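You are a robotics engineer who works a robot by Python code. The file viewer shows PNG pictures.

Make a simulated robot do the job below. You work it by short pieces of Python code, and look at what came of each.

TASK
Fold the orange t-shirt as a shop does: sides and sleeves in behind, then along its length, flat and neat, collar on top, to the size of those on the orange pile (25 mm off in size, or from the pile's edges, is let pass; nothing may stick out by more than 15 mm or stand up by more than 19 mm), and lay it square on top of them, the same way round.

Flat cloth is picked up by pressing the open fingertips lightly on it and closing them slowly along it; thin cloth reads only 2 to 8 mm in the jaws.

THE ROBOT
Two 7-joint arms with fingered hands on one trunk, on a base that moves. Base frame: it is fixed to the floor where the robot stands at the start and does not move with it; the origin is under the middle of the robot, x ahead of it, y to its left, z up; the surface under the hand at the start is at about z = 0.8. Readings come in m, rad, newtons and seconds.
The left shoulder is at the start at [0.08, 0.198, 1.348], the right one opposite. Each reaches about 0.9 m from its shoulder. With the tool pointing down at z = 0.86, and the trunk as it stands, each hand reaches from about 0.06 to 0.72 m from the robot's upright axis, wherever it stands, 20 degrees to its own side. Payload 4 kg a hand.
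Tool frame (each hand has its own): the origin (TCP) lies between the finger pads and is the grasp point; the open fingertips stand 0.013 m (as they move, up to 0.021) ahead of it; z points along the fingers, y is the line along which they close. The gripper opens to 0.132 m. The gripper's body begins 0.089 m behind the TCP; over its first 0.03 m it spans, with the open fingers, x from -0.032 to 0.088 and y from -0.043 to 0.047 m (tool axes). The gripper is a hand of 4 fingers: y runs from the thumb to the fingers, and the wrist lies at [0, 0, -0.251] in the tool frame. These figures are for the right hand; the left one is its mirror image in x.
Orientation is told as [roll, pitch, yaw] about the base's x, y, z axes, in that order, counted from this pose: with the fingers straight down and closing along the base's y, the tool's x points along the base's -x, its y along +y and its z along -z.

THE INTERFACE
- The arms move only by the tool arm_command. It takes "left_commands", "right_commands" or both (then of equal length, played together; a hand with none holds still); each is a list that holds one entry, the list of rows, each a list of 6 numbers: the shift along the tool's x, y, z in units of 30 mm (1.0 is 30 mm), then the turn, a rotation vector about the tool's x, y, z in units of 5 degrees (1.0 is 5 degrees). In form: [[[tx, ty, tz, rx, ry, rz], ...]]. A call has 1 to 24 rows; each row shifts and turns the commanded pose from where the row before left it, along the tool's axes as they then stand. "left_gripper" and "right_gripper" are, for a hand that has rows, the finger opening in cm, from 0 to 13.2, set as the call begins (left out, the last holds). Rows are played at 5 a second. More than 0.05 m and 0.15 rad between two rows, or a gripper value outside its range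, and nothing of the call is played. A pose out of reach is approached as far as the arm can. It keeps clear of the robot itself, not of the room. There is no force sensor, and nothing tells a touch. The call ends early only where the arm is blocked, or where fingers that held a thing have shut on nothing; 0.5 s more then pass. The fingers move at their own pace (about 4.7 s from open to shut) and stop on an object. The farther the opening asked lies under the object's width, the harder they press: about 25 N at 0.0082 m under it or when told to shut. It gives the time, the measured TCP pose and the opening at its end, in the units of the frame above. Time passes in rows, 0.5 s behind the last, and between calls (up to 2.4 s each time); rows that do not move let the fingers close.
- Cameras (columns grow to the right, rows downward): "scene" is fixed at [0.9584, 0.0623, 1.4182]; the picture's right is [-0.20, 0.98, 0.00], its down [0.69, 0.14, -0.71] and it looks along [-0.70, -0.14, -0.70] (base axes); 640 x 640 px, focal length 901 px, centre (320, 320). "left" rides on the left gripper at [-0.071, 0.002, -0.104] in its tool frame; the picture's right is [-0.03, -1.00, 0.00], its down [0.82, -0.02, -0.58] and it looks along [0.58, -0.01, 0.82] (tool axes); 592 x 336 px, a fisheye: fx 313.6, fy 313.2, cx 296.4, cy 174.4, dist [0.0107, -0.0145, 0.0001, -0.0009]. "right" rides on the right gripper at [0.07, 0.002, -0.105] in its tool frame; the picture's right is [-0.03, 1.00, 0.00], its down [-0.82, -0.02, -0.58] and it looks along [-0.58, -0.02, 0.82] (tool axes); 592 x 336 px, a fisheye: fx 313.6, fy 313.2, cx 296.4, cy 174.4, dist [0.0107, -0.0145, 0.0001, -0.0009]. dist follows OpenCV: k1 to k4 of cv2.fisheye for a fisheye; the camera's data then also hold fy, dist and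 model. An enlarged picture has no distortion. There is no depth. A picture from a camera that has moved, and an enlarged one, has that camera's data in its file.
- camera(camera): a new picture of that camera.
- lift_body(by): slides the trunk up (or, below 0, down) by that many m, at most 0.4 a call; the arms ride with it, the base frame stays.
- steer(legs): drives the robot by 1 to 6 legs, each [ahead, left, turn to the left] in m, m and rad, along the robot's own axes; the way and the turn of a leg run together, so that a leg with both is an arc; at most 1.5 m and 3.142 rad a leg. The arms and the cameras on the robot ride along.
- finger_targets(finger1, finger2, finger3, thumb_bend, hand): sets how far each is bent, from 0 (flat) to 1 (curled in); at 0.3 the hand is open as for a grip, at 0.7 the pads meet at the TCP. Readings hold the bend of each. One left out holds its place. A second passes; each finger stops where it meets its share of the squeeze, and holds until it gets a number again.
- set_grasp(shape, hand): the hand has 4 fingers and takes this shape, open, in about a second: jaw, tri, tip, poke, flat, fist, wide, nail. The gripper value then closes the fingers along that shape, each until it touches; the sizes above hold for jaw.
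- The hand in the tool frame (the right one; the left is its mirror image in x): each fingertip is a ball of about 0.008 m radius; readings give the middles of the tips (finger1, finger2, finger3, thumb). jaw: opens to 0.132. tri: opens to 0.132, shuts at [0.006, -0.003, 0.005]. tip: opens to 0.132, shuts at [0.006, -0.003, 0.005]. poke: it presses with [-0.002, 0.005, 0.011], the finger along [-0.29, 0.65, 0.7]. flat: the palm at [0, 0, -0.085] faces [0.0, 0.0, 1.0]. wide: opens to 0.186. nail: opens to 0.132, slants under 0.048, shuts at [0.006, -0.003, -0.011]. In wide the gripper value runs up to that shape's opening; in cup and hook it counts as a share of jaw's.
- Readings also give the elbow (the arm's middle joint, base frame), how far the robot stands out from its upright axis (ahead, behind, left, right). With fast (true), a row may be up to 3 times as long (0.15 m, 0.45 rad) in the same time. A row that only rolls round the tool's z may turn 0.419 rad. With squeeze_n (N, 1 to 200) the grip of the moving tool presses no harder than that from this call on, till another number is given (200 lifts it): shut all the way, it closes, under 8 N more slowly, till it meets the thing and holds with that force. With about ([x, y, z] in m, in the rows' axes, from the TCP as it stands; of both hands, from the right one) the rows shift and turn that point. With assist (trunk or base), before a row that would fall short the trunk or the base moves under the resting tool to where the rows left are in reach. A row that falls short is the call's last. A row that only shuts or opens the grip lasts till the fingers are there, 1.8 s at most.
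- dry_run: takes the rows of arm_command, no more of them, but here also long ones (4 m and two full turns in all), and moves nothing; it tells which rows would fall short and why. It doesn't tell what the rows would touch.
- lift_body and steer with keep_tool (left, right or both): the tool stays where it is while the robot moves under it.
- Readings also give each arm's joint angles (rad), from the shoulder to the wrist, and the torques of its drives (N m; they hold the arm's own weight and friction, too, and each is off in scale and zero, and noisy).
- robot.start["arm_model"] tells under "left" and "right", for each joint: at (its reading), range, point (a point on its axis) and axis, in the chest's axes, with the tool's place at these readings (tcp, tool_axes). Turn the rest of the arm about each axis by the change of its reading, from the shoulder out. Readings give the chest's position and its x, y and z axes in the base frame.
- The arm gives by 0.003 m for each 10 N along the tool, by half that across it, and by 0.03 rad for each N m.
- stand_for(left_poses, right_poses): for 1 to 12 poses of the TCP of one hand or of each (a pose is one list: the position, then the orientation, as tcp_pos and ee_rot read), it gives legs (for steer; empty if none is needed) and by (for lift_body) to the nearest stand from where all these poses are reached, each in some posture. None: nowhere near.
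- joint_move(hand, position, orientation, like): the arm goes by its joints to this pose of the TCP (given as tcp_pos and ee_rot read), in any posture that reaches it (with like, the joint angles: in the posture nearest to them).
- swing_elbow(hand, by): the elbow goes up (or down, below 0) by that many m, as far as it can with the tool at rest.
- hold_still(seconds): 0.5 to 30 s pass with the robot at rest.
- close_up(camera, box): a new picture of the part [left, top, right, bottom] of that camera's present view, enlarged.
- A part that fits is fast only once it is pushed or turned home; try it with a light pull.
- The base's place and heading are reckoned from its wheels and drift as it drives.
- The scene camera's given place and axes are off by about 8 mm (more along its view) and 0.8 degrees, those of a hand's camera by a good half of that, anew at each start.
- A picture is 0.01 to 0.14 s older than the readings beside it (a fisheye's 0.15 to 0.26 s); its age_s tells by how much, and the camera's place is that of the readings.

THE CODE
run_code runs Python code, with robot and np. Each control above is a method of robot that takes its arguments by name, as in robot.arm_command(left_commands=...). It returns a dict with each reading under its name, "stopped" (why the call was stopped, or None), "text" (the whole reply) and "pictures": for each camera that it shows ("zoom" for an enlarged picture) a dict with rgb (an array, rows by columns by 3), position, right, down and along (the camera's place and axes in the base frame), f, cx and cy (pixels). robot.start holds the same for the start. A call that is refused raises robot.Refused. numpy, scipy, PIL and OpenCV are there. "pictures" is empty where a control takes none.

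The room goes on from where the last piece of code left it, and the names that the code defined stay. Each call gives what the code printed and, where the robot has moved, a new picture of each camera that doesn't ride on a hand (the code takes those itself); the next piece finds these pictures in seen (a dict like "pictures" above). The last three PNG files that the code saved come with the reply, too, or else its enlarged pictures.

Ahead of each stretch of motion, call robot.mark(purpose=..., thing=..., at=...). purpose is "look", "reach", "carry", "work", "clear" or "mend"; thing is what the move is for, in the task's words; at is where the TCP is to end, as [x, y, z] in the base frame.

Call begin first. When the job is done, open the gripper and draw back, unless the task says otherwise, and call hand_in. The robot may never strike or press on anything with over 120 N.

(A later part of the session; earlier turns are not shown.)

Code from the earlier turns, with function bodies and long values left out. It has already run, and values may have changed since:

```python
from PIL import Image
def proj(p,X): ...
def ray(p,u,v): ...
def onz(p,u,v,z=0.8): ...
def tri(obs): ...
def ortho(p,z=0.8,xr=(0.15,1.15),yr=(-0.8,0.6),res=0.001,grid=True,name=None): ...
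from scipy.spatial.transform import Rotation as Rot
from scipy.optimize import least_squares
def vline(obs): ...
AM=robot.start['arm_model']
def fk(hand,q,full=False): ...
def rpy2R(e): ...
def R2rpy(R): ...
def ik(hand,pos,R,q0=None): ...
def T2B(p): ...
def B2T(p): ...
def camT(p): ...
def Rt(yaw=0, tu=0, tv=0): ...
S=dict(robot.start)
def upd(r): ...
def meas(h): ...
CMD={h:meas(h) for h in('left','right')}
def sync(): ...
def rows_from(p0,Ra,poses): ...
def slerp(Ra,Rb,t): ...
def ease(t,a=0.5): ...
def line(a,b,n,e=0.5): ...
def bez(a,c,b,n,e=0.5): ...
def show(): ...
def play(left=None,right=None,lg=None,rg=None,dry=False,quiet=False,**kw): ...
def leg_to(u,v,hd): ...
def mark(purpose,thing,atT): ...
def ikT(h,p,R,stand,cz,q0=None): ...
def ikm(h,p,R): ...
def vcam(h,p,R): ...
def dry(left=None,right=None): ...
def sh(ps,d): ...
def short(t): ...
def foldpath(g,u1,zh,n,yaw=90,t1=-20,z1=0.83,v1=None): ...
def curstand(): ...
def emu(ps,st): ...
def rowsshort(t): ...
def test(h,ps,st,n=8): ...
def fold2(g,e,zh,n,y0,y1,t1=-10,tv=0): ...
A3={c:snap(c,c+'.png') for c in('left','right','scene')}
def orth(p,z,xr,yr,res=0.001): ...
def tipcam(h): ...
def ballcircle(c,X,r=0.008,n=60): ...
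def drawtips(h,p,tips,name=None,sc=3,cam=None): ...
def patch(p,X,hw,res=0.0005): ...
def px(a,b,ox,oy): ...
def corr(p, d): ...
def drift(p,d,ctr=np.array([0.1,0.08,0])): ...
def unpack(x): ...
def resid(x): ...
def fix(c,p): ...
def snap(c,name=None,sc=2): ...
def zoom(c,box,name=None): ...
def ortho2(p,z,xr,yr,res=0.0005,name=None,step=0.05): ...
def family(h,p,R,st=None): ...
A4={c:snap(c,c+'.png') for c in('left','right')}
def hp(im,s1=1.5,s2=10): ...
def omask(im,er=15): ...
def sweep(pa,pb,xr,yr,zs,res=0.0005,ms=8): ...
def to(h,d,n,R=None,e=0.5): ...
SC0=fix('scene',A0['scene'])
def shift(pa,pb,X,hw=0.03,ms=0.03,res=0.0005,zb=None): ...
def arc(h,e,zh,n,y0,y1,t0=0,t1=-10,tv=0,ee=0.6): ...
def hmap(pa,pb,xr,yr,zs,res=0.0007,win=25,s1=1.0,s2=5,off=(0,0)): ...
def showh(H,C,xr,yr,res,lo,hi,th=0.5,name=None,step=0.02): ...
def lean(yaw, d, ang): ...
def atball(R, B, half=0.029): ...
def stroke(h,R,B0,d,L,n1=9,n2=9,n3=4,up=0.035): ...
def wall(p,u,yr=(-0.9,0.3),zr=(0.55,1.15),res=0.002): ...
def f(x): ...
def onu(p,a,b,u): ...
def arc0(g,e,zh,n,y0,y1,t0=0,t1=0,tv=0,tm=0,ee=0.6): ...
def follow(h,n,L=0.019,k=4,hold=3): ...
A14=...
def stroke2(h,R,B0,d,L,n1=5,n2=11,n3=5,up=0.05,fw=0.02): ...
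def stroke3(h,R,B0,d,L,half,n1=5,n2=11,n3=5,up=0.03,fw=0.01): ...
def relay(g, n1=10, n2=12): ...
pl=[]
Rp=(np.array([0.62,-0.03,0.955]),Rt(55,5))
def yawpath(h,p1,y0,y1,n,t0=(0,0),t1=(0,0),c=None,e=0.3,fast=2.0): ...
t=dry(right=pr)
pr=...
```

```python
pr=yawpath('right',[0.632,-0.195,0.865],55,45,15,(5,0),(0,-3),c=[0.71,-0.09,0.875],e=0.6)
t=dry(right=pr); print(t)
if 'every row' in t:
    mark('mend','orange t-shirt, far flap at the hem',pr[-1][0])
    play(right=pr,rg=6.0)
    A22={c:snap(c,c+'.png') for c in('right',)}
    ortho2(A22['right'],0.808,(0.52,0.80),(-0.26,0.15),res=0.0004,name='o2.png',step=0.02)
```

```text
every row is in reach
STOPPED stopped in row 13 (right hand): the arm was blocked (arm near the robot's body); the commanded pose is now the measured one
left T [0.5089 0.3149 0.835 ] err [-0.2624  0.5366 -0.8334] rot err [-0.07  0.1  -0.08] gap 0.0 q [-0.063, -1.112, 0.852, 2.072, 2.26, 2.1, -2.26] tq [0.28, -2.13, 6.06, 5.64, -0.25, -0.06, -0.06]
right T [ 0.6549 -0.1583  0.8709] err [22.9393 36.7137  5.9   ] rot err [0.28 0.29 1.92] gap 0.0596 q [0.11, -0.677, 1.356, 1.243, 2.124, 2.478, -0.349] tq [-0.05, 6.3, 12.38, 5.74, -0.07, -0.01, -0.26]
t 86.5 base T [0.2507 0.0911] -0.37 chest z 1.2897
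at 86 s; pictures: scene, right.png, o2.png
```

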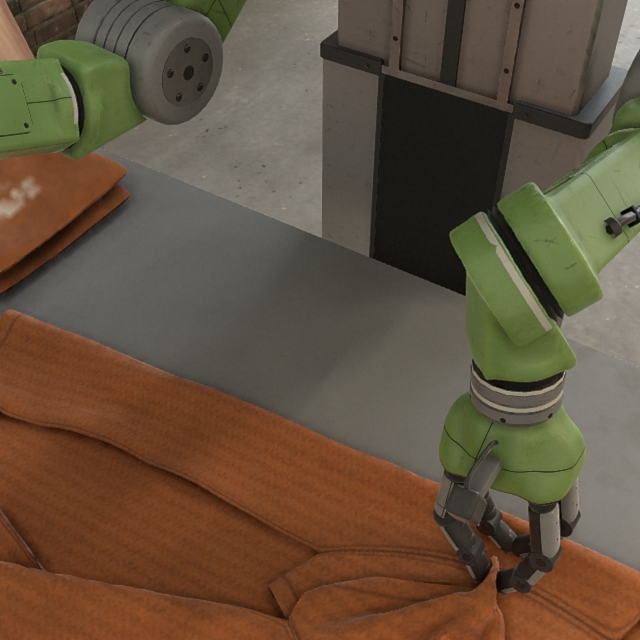

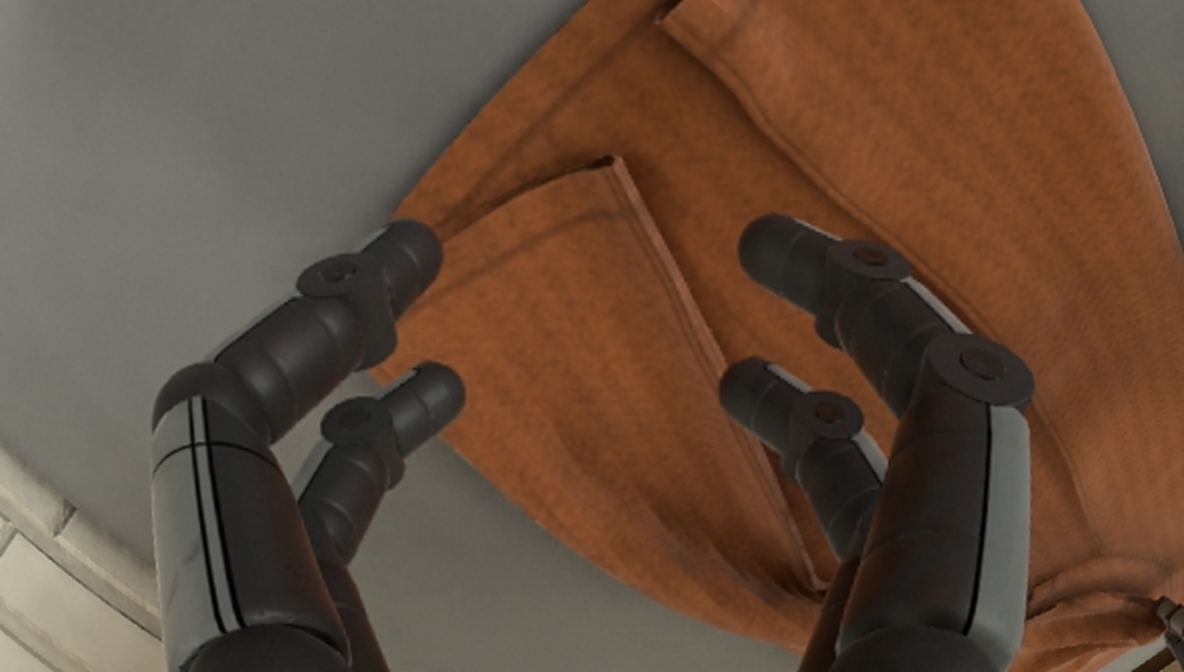

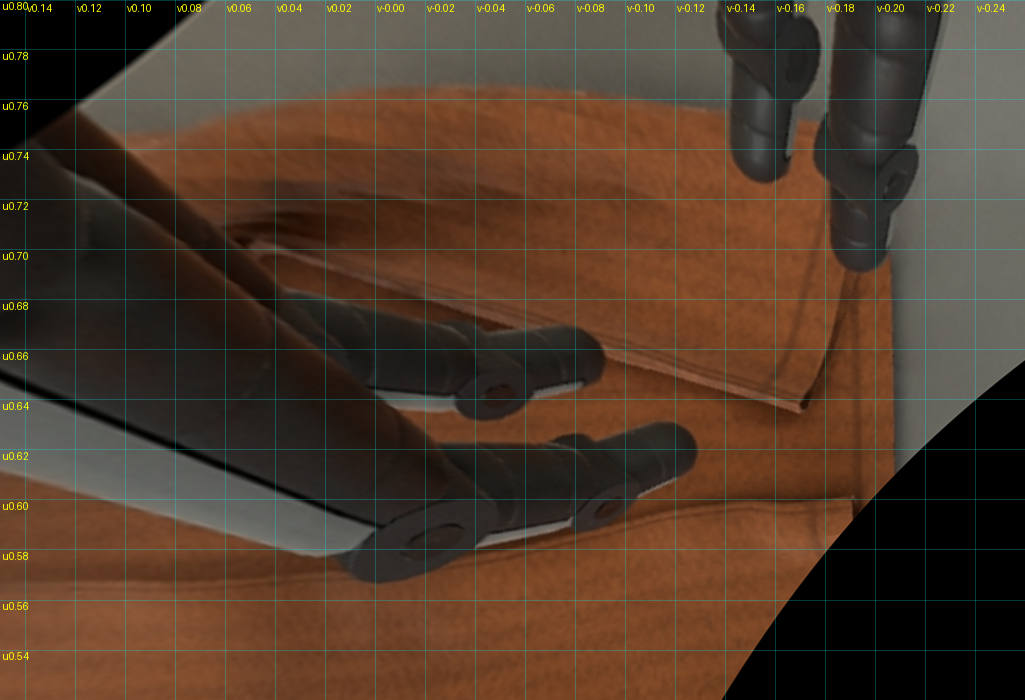

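```python
sync(); CMD['left']=(pl[-1][0],pl[-1][1])
def atpair(R,B,sx): return (np.asarray(B,float)-R@np.array([sx*0.018,0,0.005]),R)
bis=np.array([np.cos(np.radians(32)),np.sin(np.radians(32)),0]); RC=lean(32,-bis,22)
a=atpair(RC,[0.656,-0.163,0.8137],-1)
pr=bez(CMD['right'],a[0]+[0.005,0.003,0.04],a,10,0.7)
RD=Rot.from_euler('x',-8,degrees=True).as_matrix()@RC
pull=bez(a,a[0]+[0,-0.01,0.045],atpair(RD,[0.657,-0.192,0.85],-1),6)
t=dry(right=pr+pull); print(t); print(a[0]-0.251*RC[:,2],pull[-1][0]-0.251*RD[:,2])
if 'every row' in t:
    play(right=pr)
    A23={c:snap(c,c+'.png') for c in('right',)}
```

```text
every row is in reach
[ 0.7232 -0.121   1.0578] [ 0.7242 -0.1165  1.0859]
left T [0.5089 0.3148 0.835 ] err [-0.2279  0.4428 -0.8334] rot err [-0.07  0.1  -0.08] gap 0.0 q [-0.063, -1.112, 0.852, 2.072, 2.26, 2.1, -2.26] tq [-0.09, -1.92, 6.44, 5.69, -0.17, -0.1, 0.0]
right T [ 0.6434 -0.1716  0.8254] err [-0.0135 -0.7297  0.3212] rot err [ 0.26 -0.11 -0.18] gap 0.0596 q [0.03, -0.415, 1.314, 0.789, 1.799, 2.662, -0.199] tq [0.12, 9.4, 12.7, 5.62, -0.14, -0.13, -0.24]
t 89.0 base T [0.2507 0.0911] -0.37 chest z 1.2897
at 89 s; pictures: scene, right.png
```

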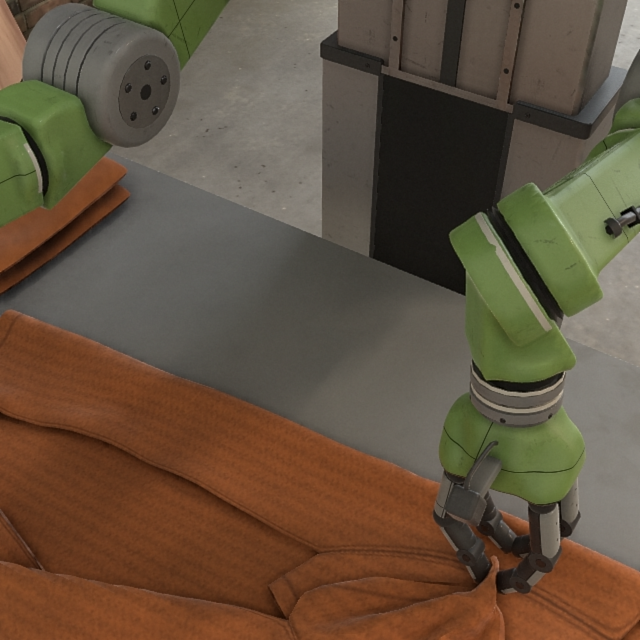

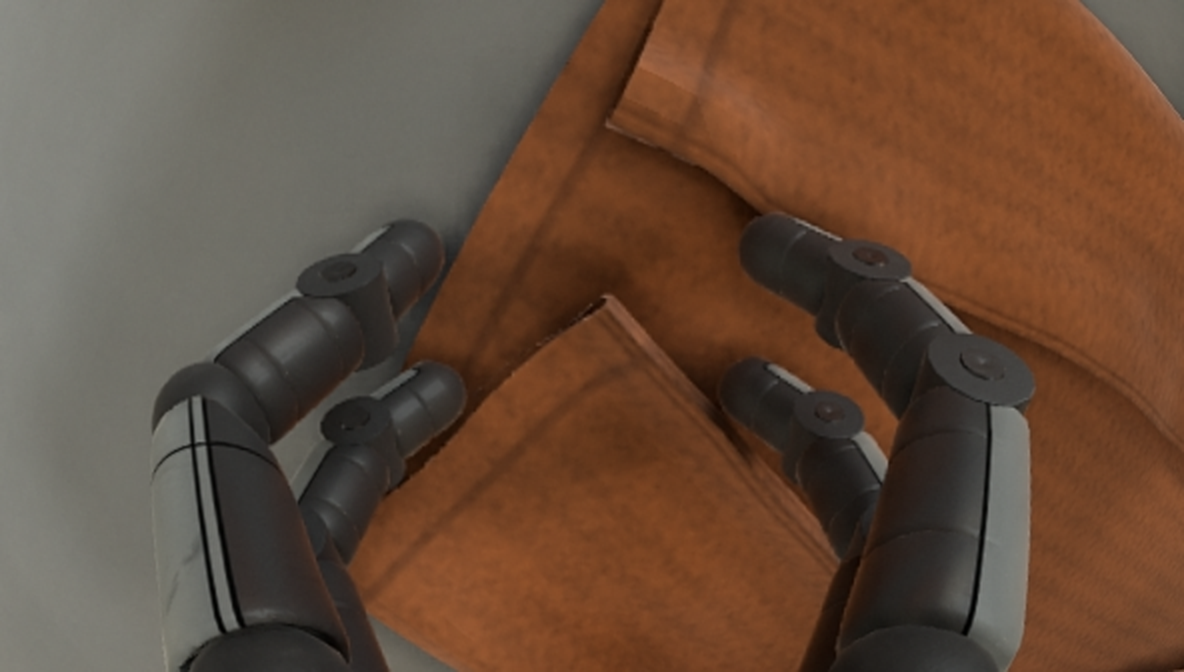

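```python
play(right=[CMD['right']]*8,rg=0); print(S['right_fingertips'])
A24={c:snap(c,c+'.png') for c in('right',)}
```

```text
left T [0.5088 0.3148 0.835 ] err [-0.3563  0.5021 -0.8334] rot err [-0.07  0.1  -0.08] gap 0.0 q [-0.063, -1.112, 0.852, 2.072, 2.26, 2.1, -2.26] tq [0.07, -1.98, 6.49, 6.19, -0.23, -0.09, -0.02]
right T [ 0.6434 -0.1714  0.8257] err [-0.0826 -0.542   0.6212] rot err [ 0.29 -0.16 -0.18] gap 0.0 q [0.03, -0.417, 1.314, 0.791, 1.799, 2.662, -0.201] tq [-0.02, 9.3, 12.26, 5.09, -0.2, -0.03, -0.24]
t 92.5 base T [0.2507 0.0911] -0.37 chest z 1.2897
[[0.0185, 0.0044, 0.006], [-0.0181, 0.0068, 0.0072], [-0.0171, -0.0094, 0.0078], [0.0187, -0.0044, 0.0052]]
at 93 s; pictures: scene, right.png
```

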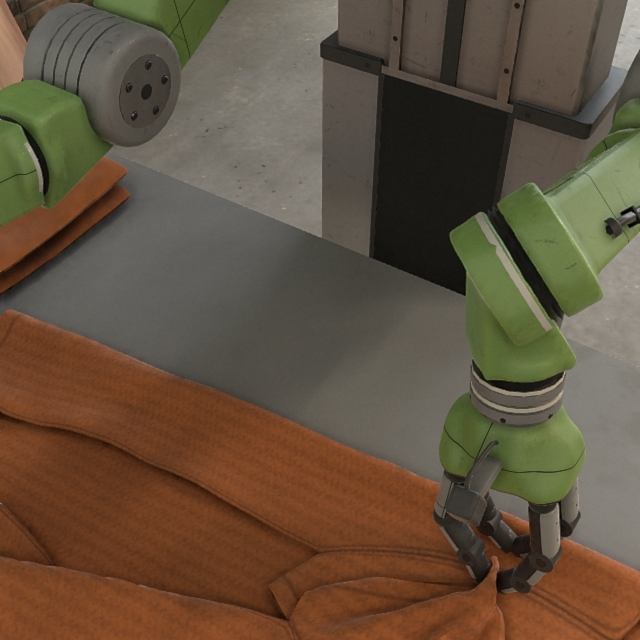

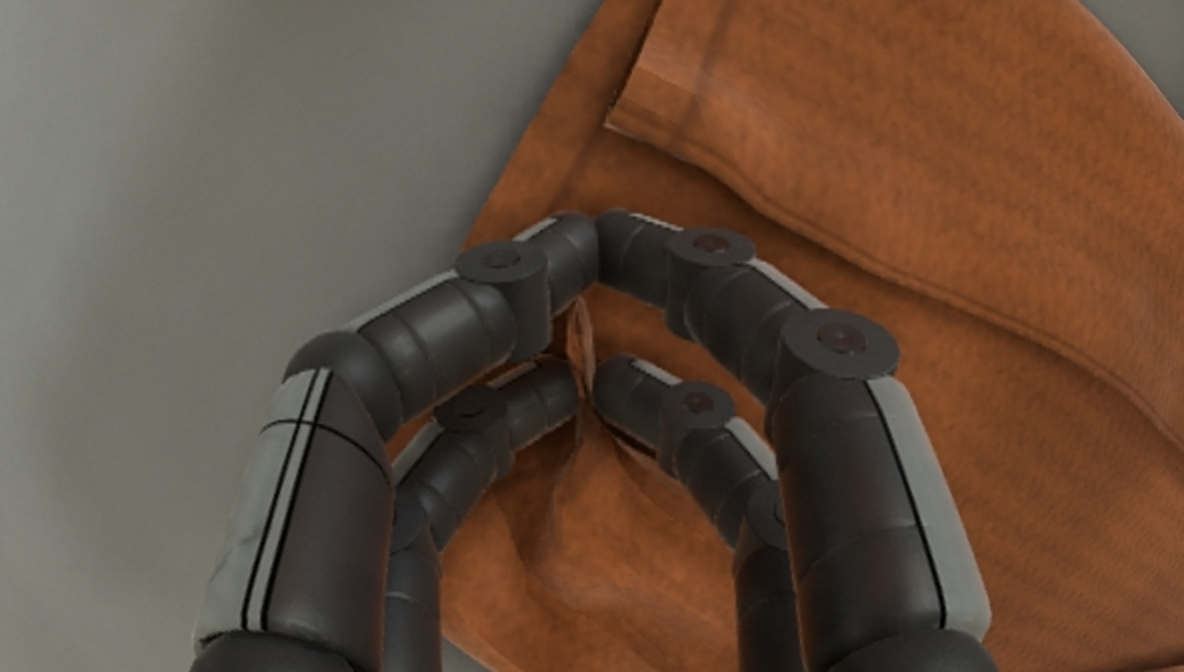

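```python
b=atpair(RD,[0.657,-0.197,0.843],-1)
pr=bez(CMD['right'],CMD['right'][0]+[0,-0.005,0.04],b,9,0.6)
t=dry(right=pr); print(t)
if 'every row' in t:
    mark('mend','orange t-shirt, far flap at the hem',b[0])
    play(right=pr)
    A25={c:snap(c,c+'.png') for c in('right',)}; sc=snap('scene')
    ortho2(sc,0.812,(0.35,0.75),(-0.3,0.5),res=0.0007,name='o.png')
```

```text
every row is in reach
left T [0.5089 0.3149 0.835 ] err [-0.2624  0.5366 -0.8334] rot err [-0.07  0.1  -0.08] gap 0.0 q [-0.063, -1.087, 0.817, 2.082, 2.262, 2.098, -2.26] tq [0.18, -1.83, 6.4, 6.35, -0.28, -0.13, 0.0]
right T [ 0.6448 -0.2039  0.8554] err [ 0.3306 -0.7138  0.0392] rot err [ 0.02 -0.17  0.02] gap 0.0 q [0.028, -0.452, 1.44, 0.7, 1.676, 2.632, -0.19] tq [0.18, 9.25, 12.91, 5.69, -0.48, -0.29, -0.25]
t 97.5 base T [0.2507 0.0911] -0.37 chest z 1.2936
at 98 s; pictures: scene, right.png, o.png
```

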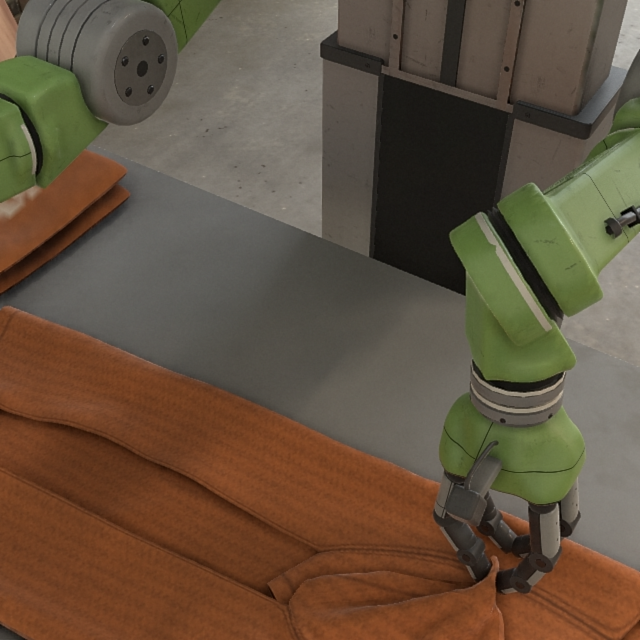

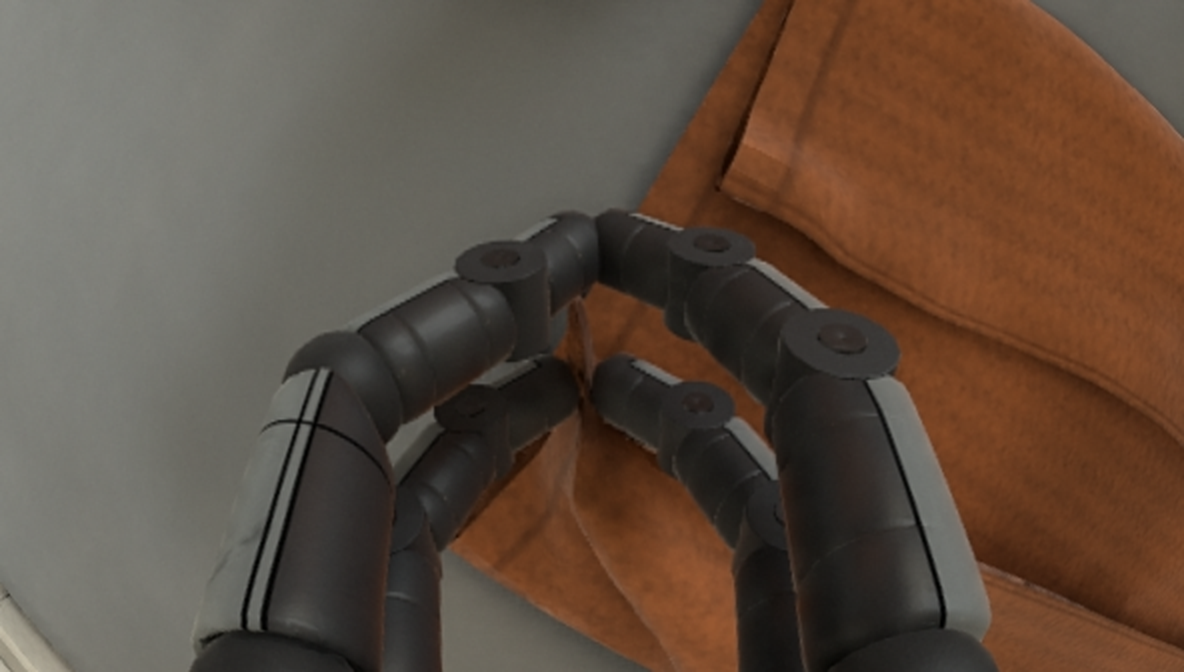

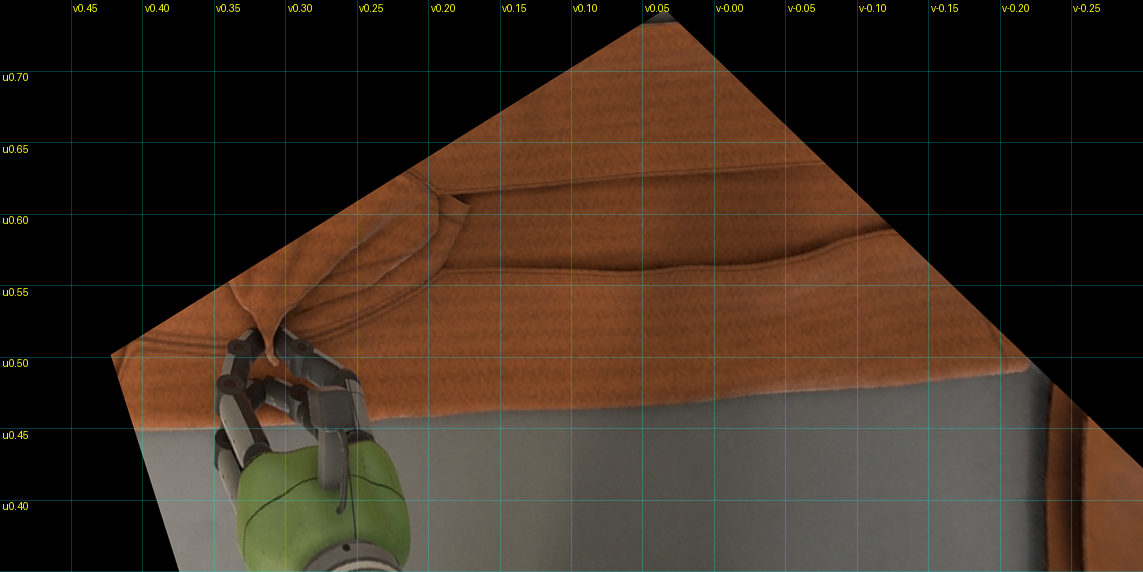

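```python
b=atpair(RC,[0.657,-0.194,0.818],-1)
p1r=line(CMD['right'],b,5,0.6); p1l=to('left',[-0.004,0,-0.005],5)
t=dry(p1l,p1r); print(t)
if 'every row' in t:
    play(p1l,p1r,quiet=True)
    Lp=(np.array([0.68,0.26,0.99]),Rt(0,20,0)); Rp=(np.array([0.60,-0.13,0.91]),Rt(0,0,0))
    pl=[CMD['left']]*2+bez(CMD['left'],CMD['left'][0]+[0.02,-0.01,0.09],Lp,14,0.6); pr=[CMD['right']]*2+bez(CMD['right'],CMD['right'][0]+[-0.01,0,0.06],Rp,14,0.6)
    t=dry(pl,pr); print(t)
    if 'every row' in t:
        mark('clear','orange t-shirt',Lp[0])
        play(pl,pr,lg=5.0,rg=5.0)
        A26={c:snap(c,c+'.png') for c in('left','right')}
        ortho2(A26['left'],0.812,(0.38,0.85),(-0.15,0.58),res=0.0006,name='o2.png')
```

```text
every row is in reach
right hand would fall short: row 10, 11, 12, 13, 14, 15, 16 (row 10: the arm would meet the robot's body; short by 0.011 m and 0.07 rad; another posture of the arm reaches the last pose; with assist the robot looks for a place from which the rows are in reach)
at 102 s; pictures: scene
```

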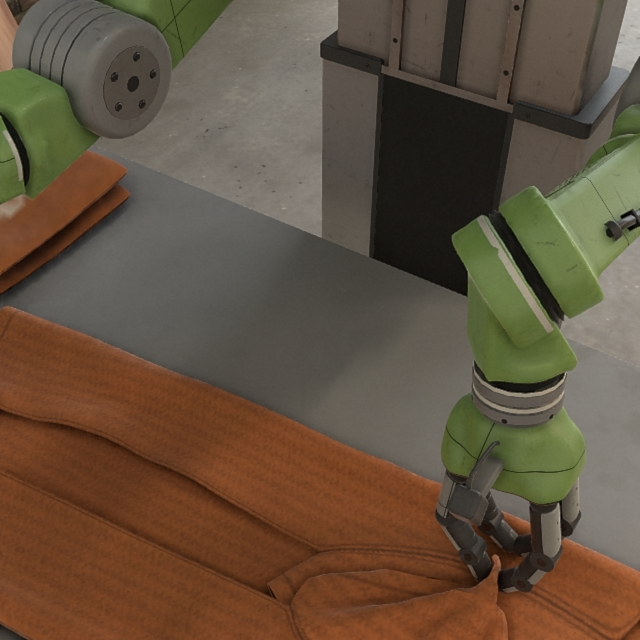

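```python
L3=fix('left',A3['left']); L4=A4['left']
print('bench corner',tri([(L3,30,195.5),(L4,30,213.5),(A14['left'],23,193)]))
print('bench corner',tri([(L3,30,195.5),(L4,30,213.5)]))
for z in(0.45,0.6,0.75): print(z,onz(L4,30,213.5,z),onz(L3,30,195.5,z),onz(SC0,75,137,z),onz(SC0,10,0,z))
def segd(p1,q1,p2,q2):
    t=np.linspace(0,1,15)[:,None]; A=p1+(q1-p1)*t; B=p2+(q2-p2)*t
    return np.linalg.norm(A[:,None]-B[None],axis=2).min()
def caps(h,q):
    p,R,pts=fk(h,q,True); sx=-1 if h=='left' else 1; w=p-0.251*R[:,2]
    return [(pts[1],pts[2],0.06),(pts[2],pts[3],0.06),(pts[3],w,0.052),(w,p-0.12*R[:,2],0.055),(p-0.12*R[:,2],p-0.02*R[:,2],0.045),(p-0.11*R[:,2],p-0.105*R[:,2]+sx*0.07*R[:,0],0.022)]
def j3clear(h,q):
    pts=fk(h,q,True)[2]; j=pts[2]; return np.hypot(max(j[0]+0.045,0)*0.35,0)+abs(j[1])-0.192
def ikp(h,p,R,st,q0=None):
    # IK that prefers the posture the controller tends to take
    Rb=Rot.from_euler('z',st[2],degrees=True).as_matrix(); pos=Rb.T@(np.asarray(p)-[st[0],st[1],st[3]]); Rr=Rb.T@R
    m=AM[h]; lo,hi=np.array(m['range']).T; q0=np.clip(np.array(S[h+'_joint angles']) if q0 is None else q0,lo+0.031,hi-0.031)
    def f(q):
        pp,Rq=fk(h,q); return np.r_[pp-pos,0.3*Rot.from_matrix(Rq@Rr.T).as_rotvec(),2e-3*(q[2]-0.8),2e-4*(q-q0)]
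    s=least_squares(f,q0,bounds=(lo+0.03,hi-0.03),max_nfev=40); return s.x,np.linalg.norm(s.fun[:6])
def evalpair(PLs,PRs,st):
    ql=qr=None; out=[]
    for (pl_,Rl),(pr_,Rr) in zip(PLs,PRs):
        ql,el_=ikp('left',pl_,Rl,st,ql); qr,er_=ikp('right',pr_,Rr,st,qr)
        d=min(segd(a,b,c,e)-r1-r2 for a,b,r1 in caps('left',ql) for c,e,r2 in caps('right',qr))
        out.append((el_,er_,d,j3clear('left',ql),j3clear('right',qr)))
    return np.array(out)
for st in([0.2,0.09,-20,1.32],[0.2,0.13,-20,1.30],[0.22,0.05,-10,1.30],[0.18,0.14,-30,1.30],[0.2,0.09,-25,1.34],[0.24,0.0,0,1.3]):
    print(st,evalpair([(np.array([0.697,-0.185,0.814]),Rt(2))],[(np.array([0.54,-0.185,0.814]),Rt(2))],st)*1000)
```

```text
bench corner (array([ 0.1902, -0.0231,  0.7887]), [np.float64(0.04905834680789894), np.float64(0.11307179869753317), np.float64(0.15202857168397388)])
bench corner (array([-0.5203, -1.2811, -0.0545]), [np.float64(0.005027839315136068), np.float64(0.005027839315135989)])
0.45 [-0.1125 -0.4344  0.45  ] [-0.1294 -0.5291  0.45  ] [-0.1549 -0.8185  0.45  ] [-0.5234 -1.3733  0.45  ]
0.6 [ 0.0069 -0.1841  0.6   ] [-0.0113 -0.3042  0.6   ] [ 0.0046 -0.6328  0.6   ] [-0.3072 -1.1022  0.6   ]
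0.75 [0.1262 0.0663 0.75  ] [ 0.1068 -0.0794  0.75  ] [ 0.164  -0.4471  0.75  ] [-0.091  -0.8311  0.75  ]
[0.2, 0.09, -20, 1.32] [[ 0.012   0.0004 19.3656 27.9642 36.7246]]
[0.2, 0.13, -20, 1.3] [[ 0.0664  0.0003 23.1357 14.7325 31.0848]]
[0.22, 0.05, -10, 1.3] [[ 0.0035  0.0005 14.0402 19.4301 23.0665]]
[0.18, 0.14, -30, 1.3] [[ 0.0187  0.0003 21.4859 42.3135 45.8167]]
[0.2, 0.09, -25, 1.34] [[ 0.0055  0.0004 20.005  38.8139 44.0377]]
[0.24, 0.0, 0, 1.3] [[ 0.0019  0.0006  6.0691 18.4967 13.4172]]
at 102 s; pictures: none, as the robot has not moved
```

```python
Lp=(np.array([0.68,0.27,0.99]),Rt(0,20,0)); Rp=(np.array([0.60,-0.09,0.90]),Rt(10,0,0))
pl=[CMD['left']]*2+bez(CMD['left'],CMD['left'][0]+[0.02,-0.01,0.09],Lp,14,0.6); pr=[CMD['right']]*2+bez(CMD['right'],CMD['right'][0]+[-0.01,0.02,0.06],Rp,14,0.6)
t=dry(pl,pr); print(t)
if 'every row' in t:
    mark('clear','orange t-shirt',Lp[0])
    play(pl,pr,lg=5.0,rg=4.4)
    A26={c:snap(c,c+'.png') for c in('left','right')}
    ortho2(A26['left'],0.812,(0.38,0.85),(-0.15,0.58),res=0.0006,name='o2.png')
```

```text
every row is in reach
left T [0.68   0.2703 0.9889] err [-0.0185  0.3232 -1.1   ] rot err [-0.16  0.29  0.03] gap 0.0504 q [-0.052, -0.775, 1.391, 1.672, 2.115, 2.529, -2.527] tq [0.12, 3.48, 11.04, 5.15, -0.05, -0.04, 0.0]
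right T [ 0.5998 -0.0904  0.9002] err [-0.1762 -0.4449  0.2   ] rot err [-0.02  0.11  0.12] gap 0.0444 q [-0.073, -0.897, 1.388, 1.525, 1.981, 2.714, 0.3] tq [0.47, 3.36, 11.34, 5.25, 0.02, 0.12, -0.3]
t 108.1 base T [0.2507 0.0911] -0.37 chest z 1.2889
at 108 s; pictures: scene, left.png, right.png, o2.png
```

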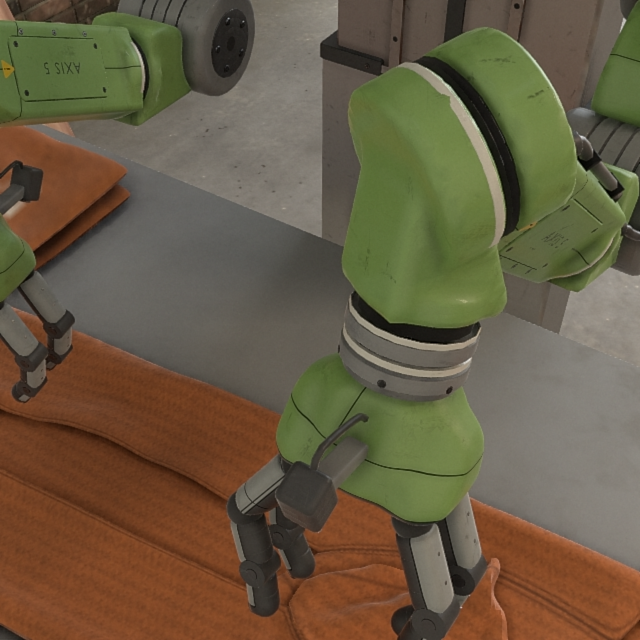

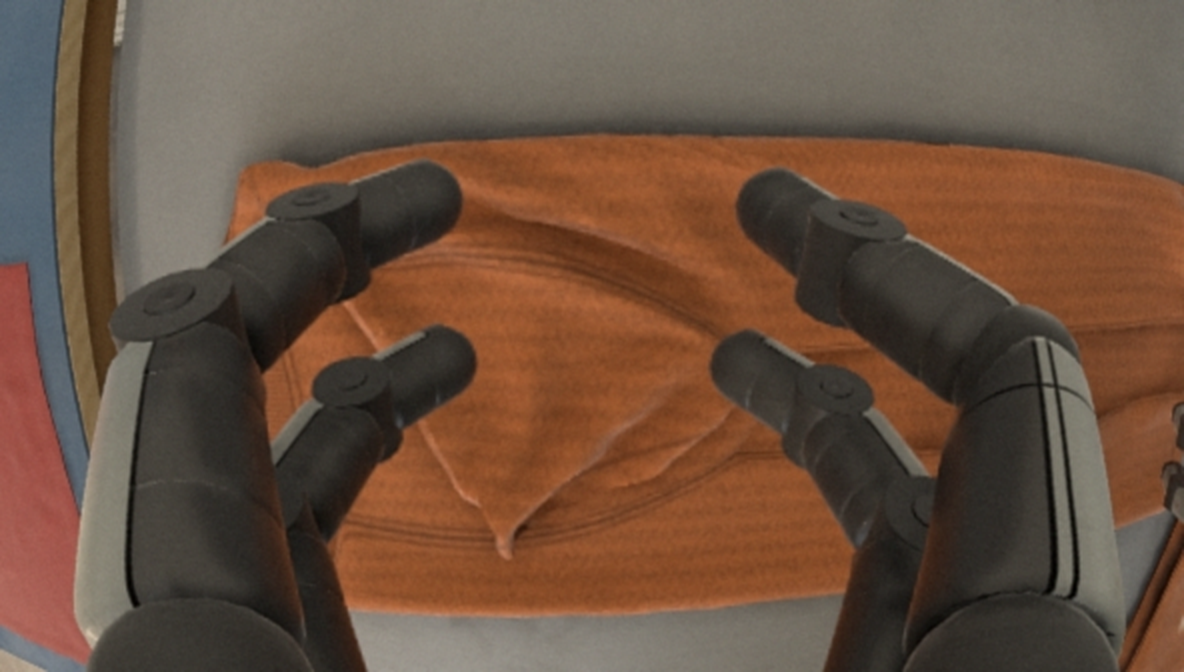

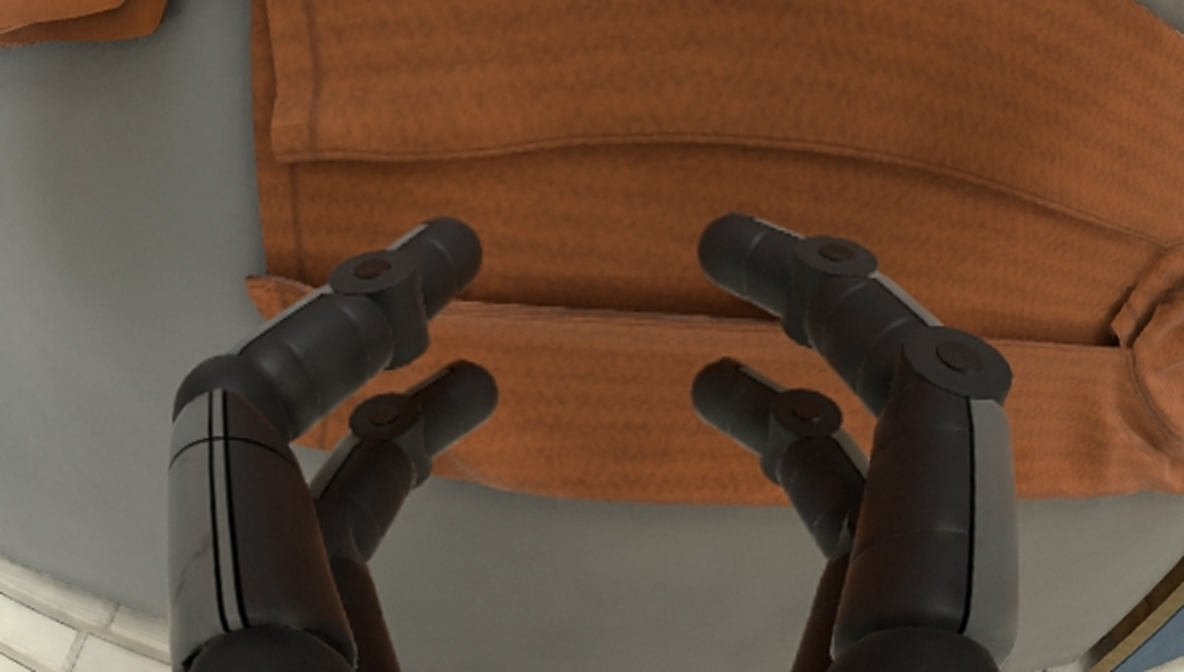

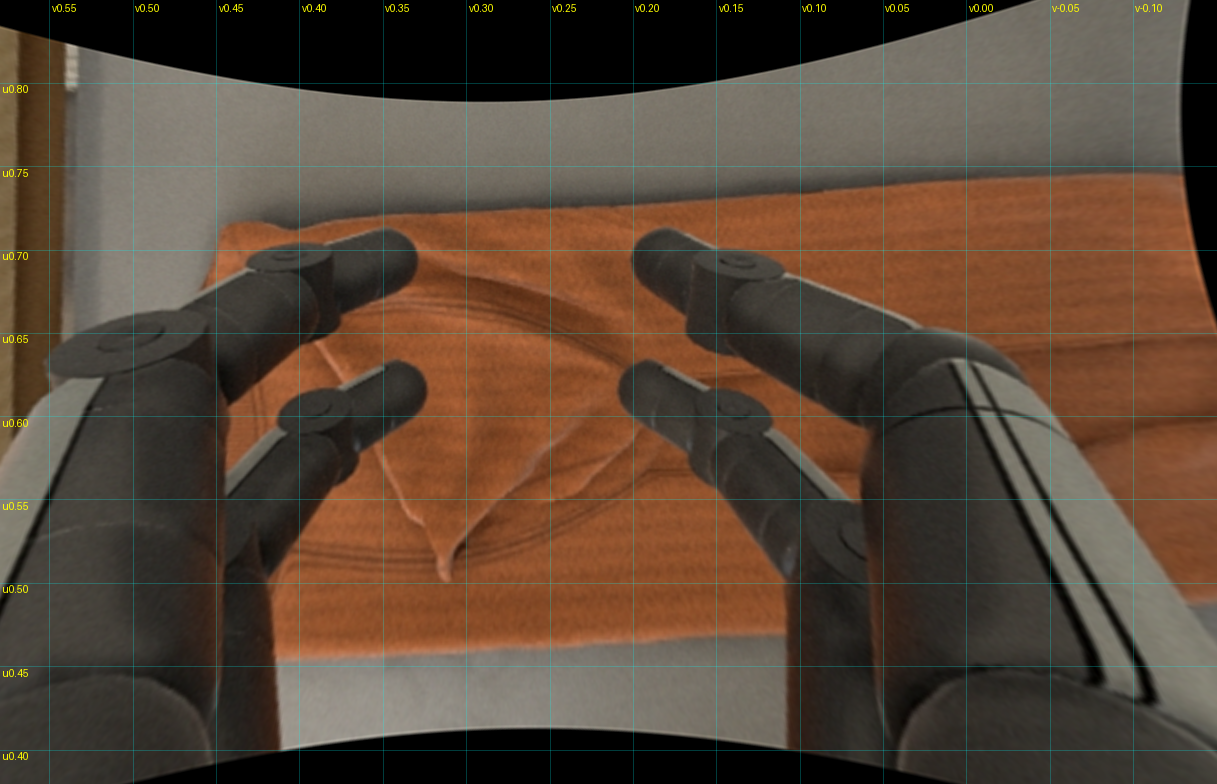

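```python
z1=zoom('scene',[260,400,560,640],'z1.png'); z2=zoom('left',[110,50,400,320],'z2.png')
from scipy.optimize import minimize
def hemposes(s,tl=(0,0),tr=(0,0),h=0.235):
    v=-0.163+(0.405+0.163)*s; z=0.815+0.025*s+h*np.sin(np.pi*s)**0.9; du=-0.028*s
    return (np.array([0.695+du,v,z]),Rt(2,*tl)),(np.array([0.538+du,v,z]),Rt(2,*tr))
def best(s,st):
    out=[]
    for tl in [(a,b) for a in(0,15,30) for b in(-30,-15,0,15)]:
        L,_=hemposes(s,tl); ql,e=ikp('left',*L,st)
        if e<5e-4 and j3clear('left',ql)>0.008: out.append(('L',tl,ql))
    outr=[]
    for tr in [(a,b) for a in(0,15,30,45) for b in(-15,0,15,30)]:
        _,R=hemposes(s,tr=tr); qr,e=ikp('right',*R,st)
        if e<5e-4 and j3clear('right',qr)>0.008: outr.append(('R',tr,qr))
    res=[]
    for _,tl,ql in out:
        cl=caps('left',ql)
        for _,tr,qr in outr:
            d=min(segd(a,b,c,e)-r1-r2 for a,b,r1 in cl for c,e,r2 in caps('right',qr))
            res.append((round(min(d,0.03)*1000-0.1*(abs(tl[0])+abs(tl[1])+abs(tr[0])+abs(tr[1])),1),round(d*1000),tl,tr))
    return sorted(res,reverse=True)[:3]
for st in([0.185,0.14,-25,1.33],[0.21,0.17,-10,1.33],[0.22,0.17,3,1.33]):
    print(st)
    for s in(0,0.25,0.5,0.75,1): print('  ',s,best(s,st))
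```

```text
[0.185, 0.14, -25, 1.33]
   0 [(28.5, 72, (0, 0), (15, 0)), (28.5, 50, (0, 0), (0, 15)), (28.5, 50, (0, -15), (0, 0))]
   0.25 [(28.5, 38, (0, 0), (0, 15)), (28.5, 36, (0, -15), (0, 0)), (np.float64(27.4), 29, (0, 0), (15, 0))]
   0.5 [(24.0, 45, (15, -15), (0, 30)), (24.0, 32, (15, -30), (15, 0)), (np.float64(23.1), 29, (15, 0), (15, 30))]
   0.75 [(np.float64(19.3), 28, (30, -30), (0, 30)), (np.float64(9.9), 20, (30, -30), (15, 30)), (np.float64(2.6), 10, (30, -30), (0, 15))]
   1 []
[0.21, 0.17, -10, 1.33]
   0 [(21.0, 32, (30, -30), (0, 30)), (np.float64(8.9), 16, (30, -15), (0, 30)), (np.float64(-52.9), -45, (30, -30), (0, -15))]
   0.25 [(28.5, 41, (0, 0), (15, 0)), (27.0, 72, (0, -15), (15, 0)), (27.0, 69, (0, 0), (30, 0))]
   0.5 [(25.5, 66, (0, -15), (15, 15)), (25.5, 48, (0, -15), (30, 0)), (24.0, 75, (0, -15), (30, 15))]
   0.75 [(24.0, 35, (15, -30), (0, 15)), (24.0, 34, (15, -15), (0, 30)), (22.5, 55, (15, -30), (0, 30))]
   1 [(np.float64(-13.7), -6, (0, -30), (15, 30)), (np.float64(-19.5), -14, (0, -15), (15, 30)), (np.float64(-24.2), -14, (0, -30), (45, 30))]
[0.22, 0.17, 3, 1.33]
   0 []
   0.25 [(25.5, 37, (0, -15), (15, -15)), (24.0, 72, (0, -30), (15, -15)), (24.0, 71, (0, -15), (30, -15))]
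   0.5 [(27.0, 40, (0, 0), (15, 15)), (25.5, 71, (0, 0), (15, 30)), (25.5, 68, (0, -15), (15, 15))]
   0.75 [(25.5, 52, (0, -15), (0, 30)), (25.5, 45, (0, -30), (0, 15)), (24.0, 68, (0, -30), (0, 30))]
   1 [(np.float64(12.2), 20, (0, -30), (15, 30)), (np.float64(0.8), 7, (0, -15), (15, 30)), (np.float64(-6.8), -2, (0, -30), (0, 15))]
at 108 s; pictures: z1.png, z2.png
```

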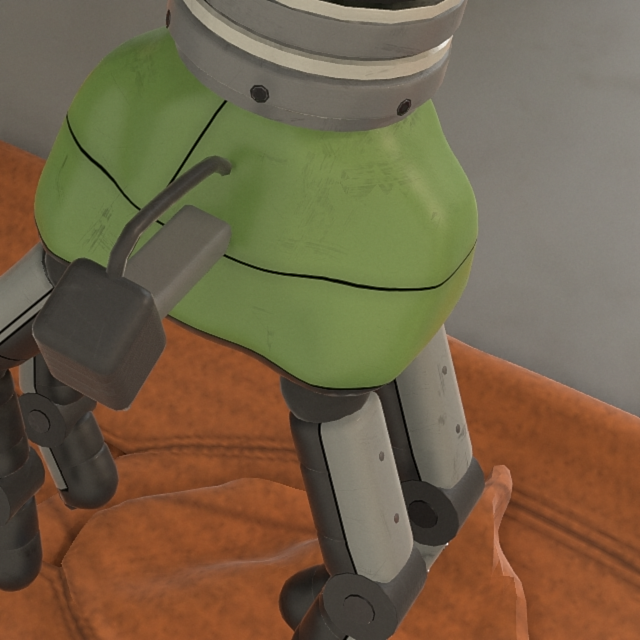

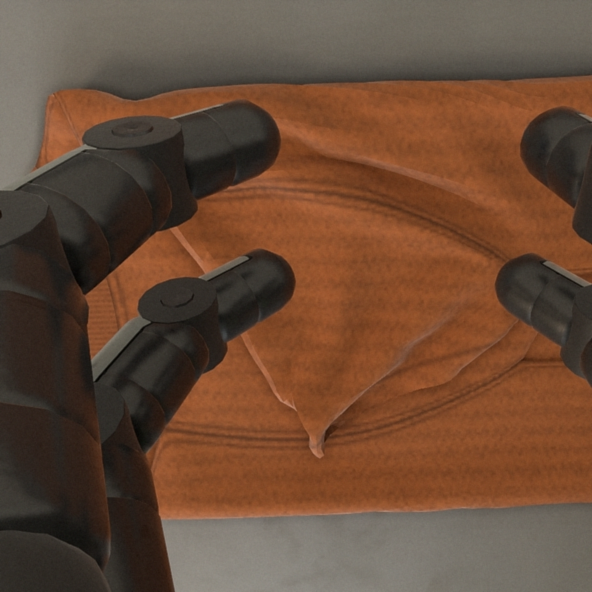

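```python
print('tip',tri([(z1,503,470),(z2,320,456)]))
print('seam x top edge',tri([(z1,508,575),(z2,283,402)]))
print('armpit near',tri([(z1,112,452),(z2,524,358)]))
xr=(0.44,0.74); yr=(0.12,0.48); zs=np.arange(0.798,0.85,0.001)
zr=zoom('right',[440,60,592,280],'z3.png')
```

```text
tip (array([0.5005, 0.3103, 0.8135]), [np.float64(0.001690204758661481), np.float64(0.0016902047586613497)])
seam x top edge (array([0.5457, 0.3294, 0.8283]), [np.float64(0.002027749825773083), np.float64(0.002027749825773106)])
armpit near (array([0.601 , 0.2086, 0.8802]), [np.float64(0.00044901115840777336), np.float64(0.0004490111584077777)])
at 108 s; pictures: z3.png
```

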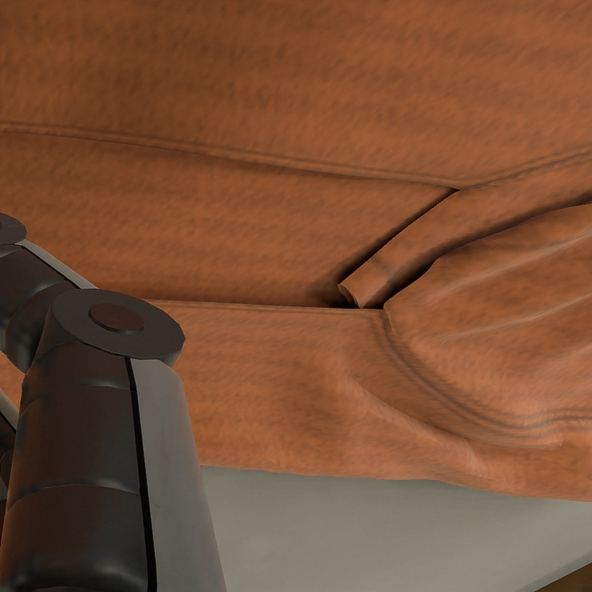

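```python
def best2(s,st,TL,TR,pen=0.05):
    out=[];outr=[]
    for tl in TL:
        L,_=hemposes(s,tl); ql,e=ikp('left',*L,st)
        if e<5e-4 and j3clear('left',ql)>0.008: out.append((tl,ql))
    for tr in TR:
        _,R=hemposes(s,tr=tr); qr,e=ikp('right',*R,st)
        if e<5e-4 and j3clear('right',qr)>0.008: outr.append((tr,qr))
    res=[]
    for tl,ql in out:
        cl=caps('left',ql)
        for tr,qr in outr:
            d=min(segd(a,b,c,e)-r1-r2 for a,b,r1 in cl for c,e,r2 in caps('right',qr))
            res.append((float(round(min(d,0.05)*1000-pen*(abs(tl[0])+abs(tl[1])+abs(tr[0])+abs(tr[1])),1)),round(d*1000),tl,tr,round(j3clear('left',ql)*1000)))
    return sorted(res,reverse=True)[:2]
TL=[(a,b) for a in(-10,0,10) for b in(-45,-35,-25)]; TR=[(a,b) for a in(0,10,20) for b in(25,35,45)]
for st in([0.22,0.16,0,1.33],[0.2,0.15,5,1.33],[0.2,0.14,10,1.33],[0.18,0.12,15,1.33],[0.2,0.17,-8,1.33],[0.16,0.16,0,1.33],[0.2,0.14,10,1.37],[0.2,0.14,10,1.29]):
    print(st,best2(1,st,TL,TR))
```

```text
[0.22, 0.16, 0, 1.33] [(44.5, 67, (-10, -35), (20, 45), 47), (44.5, 57, (0, -45), (20, 45), 43)]
[0.2, 0.15, 5, 1.33] [(46.0, 52, (-10, -45), (0, 25), 84), (45.5, 52, (0, -25), (20, 45), 42)]
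[0.2, 0.14, 10, 1.33] [(46.0, 53, (-10, -45), (0, 25), 93), (46.0, 51, (0, -35), (10, 35), 60)]
[0.18, 0.12, 15, 1.33] [(46.5, 53, (-10, -35), (0, 25), 95), (45.5, 75, (0, -25), (20, 45), 63)]
[0.2, 0.17, -8, 1.33] [(31.1, 36, (-10, -35), (20, 35), 40), (18.4, 22, (-10, -35), (0, 25), 40)]
[0.16, 0.16, 0, 1.33] [(45.0, 67, (-10, -35), (20, 35), 81), (44.5, 76, (-10, -45), (20, 35), 103)]
[0.2, 0.14, 10, 1.37] [(45.5, 75, (0, -25), (20, 45), 51), (45.5, 68, (-10, -25), (20, 35), 68)]
[0.2, 0.14, 10, 1.29] [(45.6, 50, (-10, -45), (0, 25), 85), (45.0, 73, (-10, -45), (10, 35), 85)]
at 108 s; pictures: none, as the robot has not moved
```

```python
def sched(s):
    k=[0,0.25,0.5,0.75,1]
    f=lambda a:float(np.interp(s,k,a))
    return (f([0,2,12,2,-5]),f([0,-8,-18,-28,-35])),(f([0,10,18,15,15]),f([0,6,20,30,35]))
def hp_(s,h=0.225): return hemposes(s,*sched(s),h=h)
def chk(ss,st):
    ps=[hp_(s) for s in ss]; return (evalpair([p[0] for p in ps],[p[1] for p in ps],st)*1000).round(0)
for cz in(1.33,):
    stA=[0.185,0.13,-24,cz]; stB=[0.185,0.14,7,cz]
    print(chk(np.arange(0,0.51,0.1),stA))
    for hd in(-16,-8,0): print(hd,chk([0.5],[0.185,0.135,hd,cz]))
    print(chk(np.arange(0.5,1.01,0.1),stB))
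```

```text
[[ 0.  0. 21. 33. 42.]
 [ 0.  0. 33. 47. 48.]
 [ 0.  0. 43. 50. 58.]
 [ 0.  0. 48. 45. 71.]
 [ 0.  0. 49. 30. 78.]
 [ 0.  0. 46.  8. 72.]]
-16 [[ 0.  0. 52. 31. 76.]]
-8 [[ 0.  0. 54. 45. 74.]]
0 [[ 0.  0. 55. 49. 66.]]
[[ 0.  0. 56. 46. 53.]
 [ 0.  0. 62. 49. 66.]
 [ 0.  0. 60. 47. 77.]
 [ 0.  0. 49. 48. 87.]
 [ 0.  0. 39. 53. 92.]
 [ 0.  0. 56. 69. 87.]]
at 108 s; pictures: none, as the robot has not moved
```

```python
SC2=snap('scene')
mark('reach','orange t-shirt, hem',[0.617,-0.185,0.82])
r=upd(robot.lift_body(by=0.04))
r=upd(robot.steer(legs=[leg_to(0.185,0.128,-24)])); sync(); show()
A27={c:snap(c,c+'.png') for c in('left','right')}
a=ortho2(A27['left'],0.81,(0.2,0.8),(-0.3,0.5),res=0.001); b=ortho2(A27['right'],0.81,(0.2,0.8),(-0.6,0.1),res=0.001)
M=Image.new('RGB',(a.size[0]+b.size[0],a.size[1])); M.paste(a,(0,0)); M.paste(b,(a.size[0],0)); M.save('o2.png')
```

```text
left T [0.6483 0.1193 1.0297] err [0. 0. 0.] rot err [0. 0. 0.] gap 0.0504 q [-0.056, -0.796, 1.419, 1.658, 2.126, 2.512, -2.512] tq [0.49, 3.57, 11.19, 5.93, 0.05, -0.19, 0.02]
right T [ 0.4291 -0.178   0.9408] err [0. 0. 0.] rot err [0. 0. 0.] gap 0.0444 q [-0.073, -0.894, 1.386, 1.531, 1.965, 2.733, 0.283] tq [-0.23, 3.88, 11.22, 5.24, -0.05, 0.08, -0.25]
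t 110.7 base T [0.1838 0.1293] -24.38 chest z 1.3268
at 111 s; pictures: scene, left.png, right.png, o2.png
```

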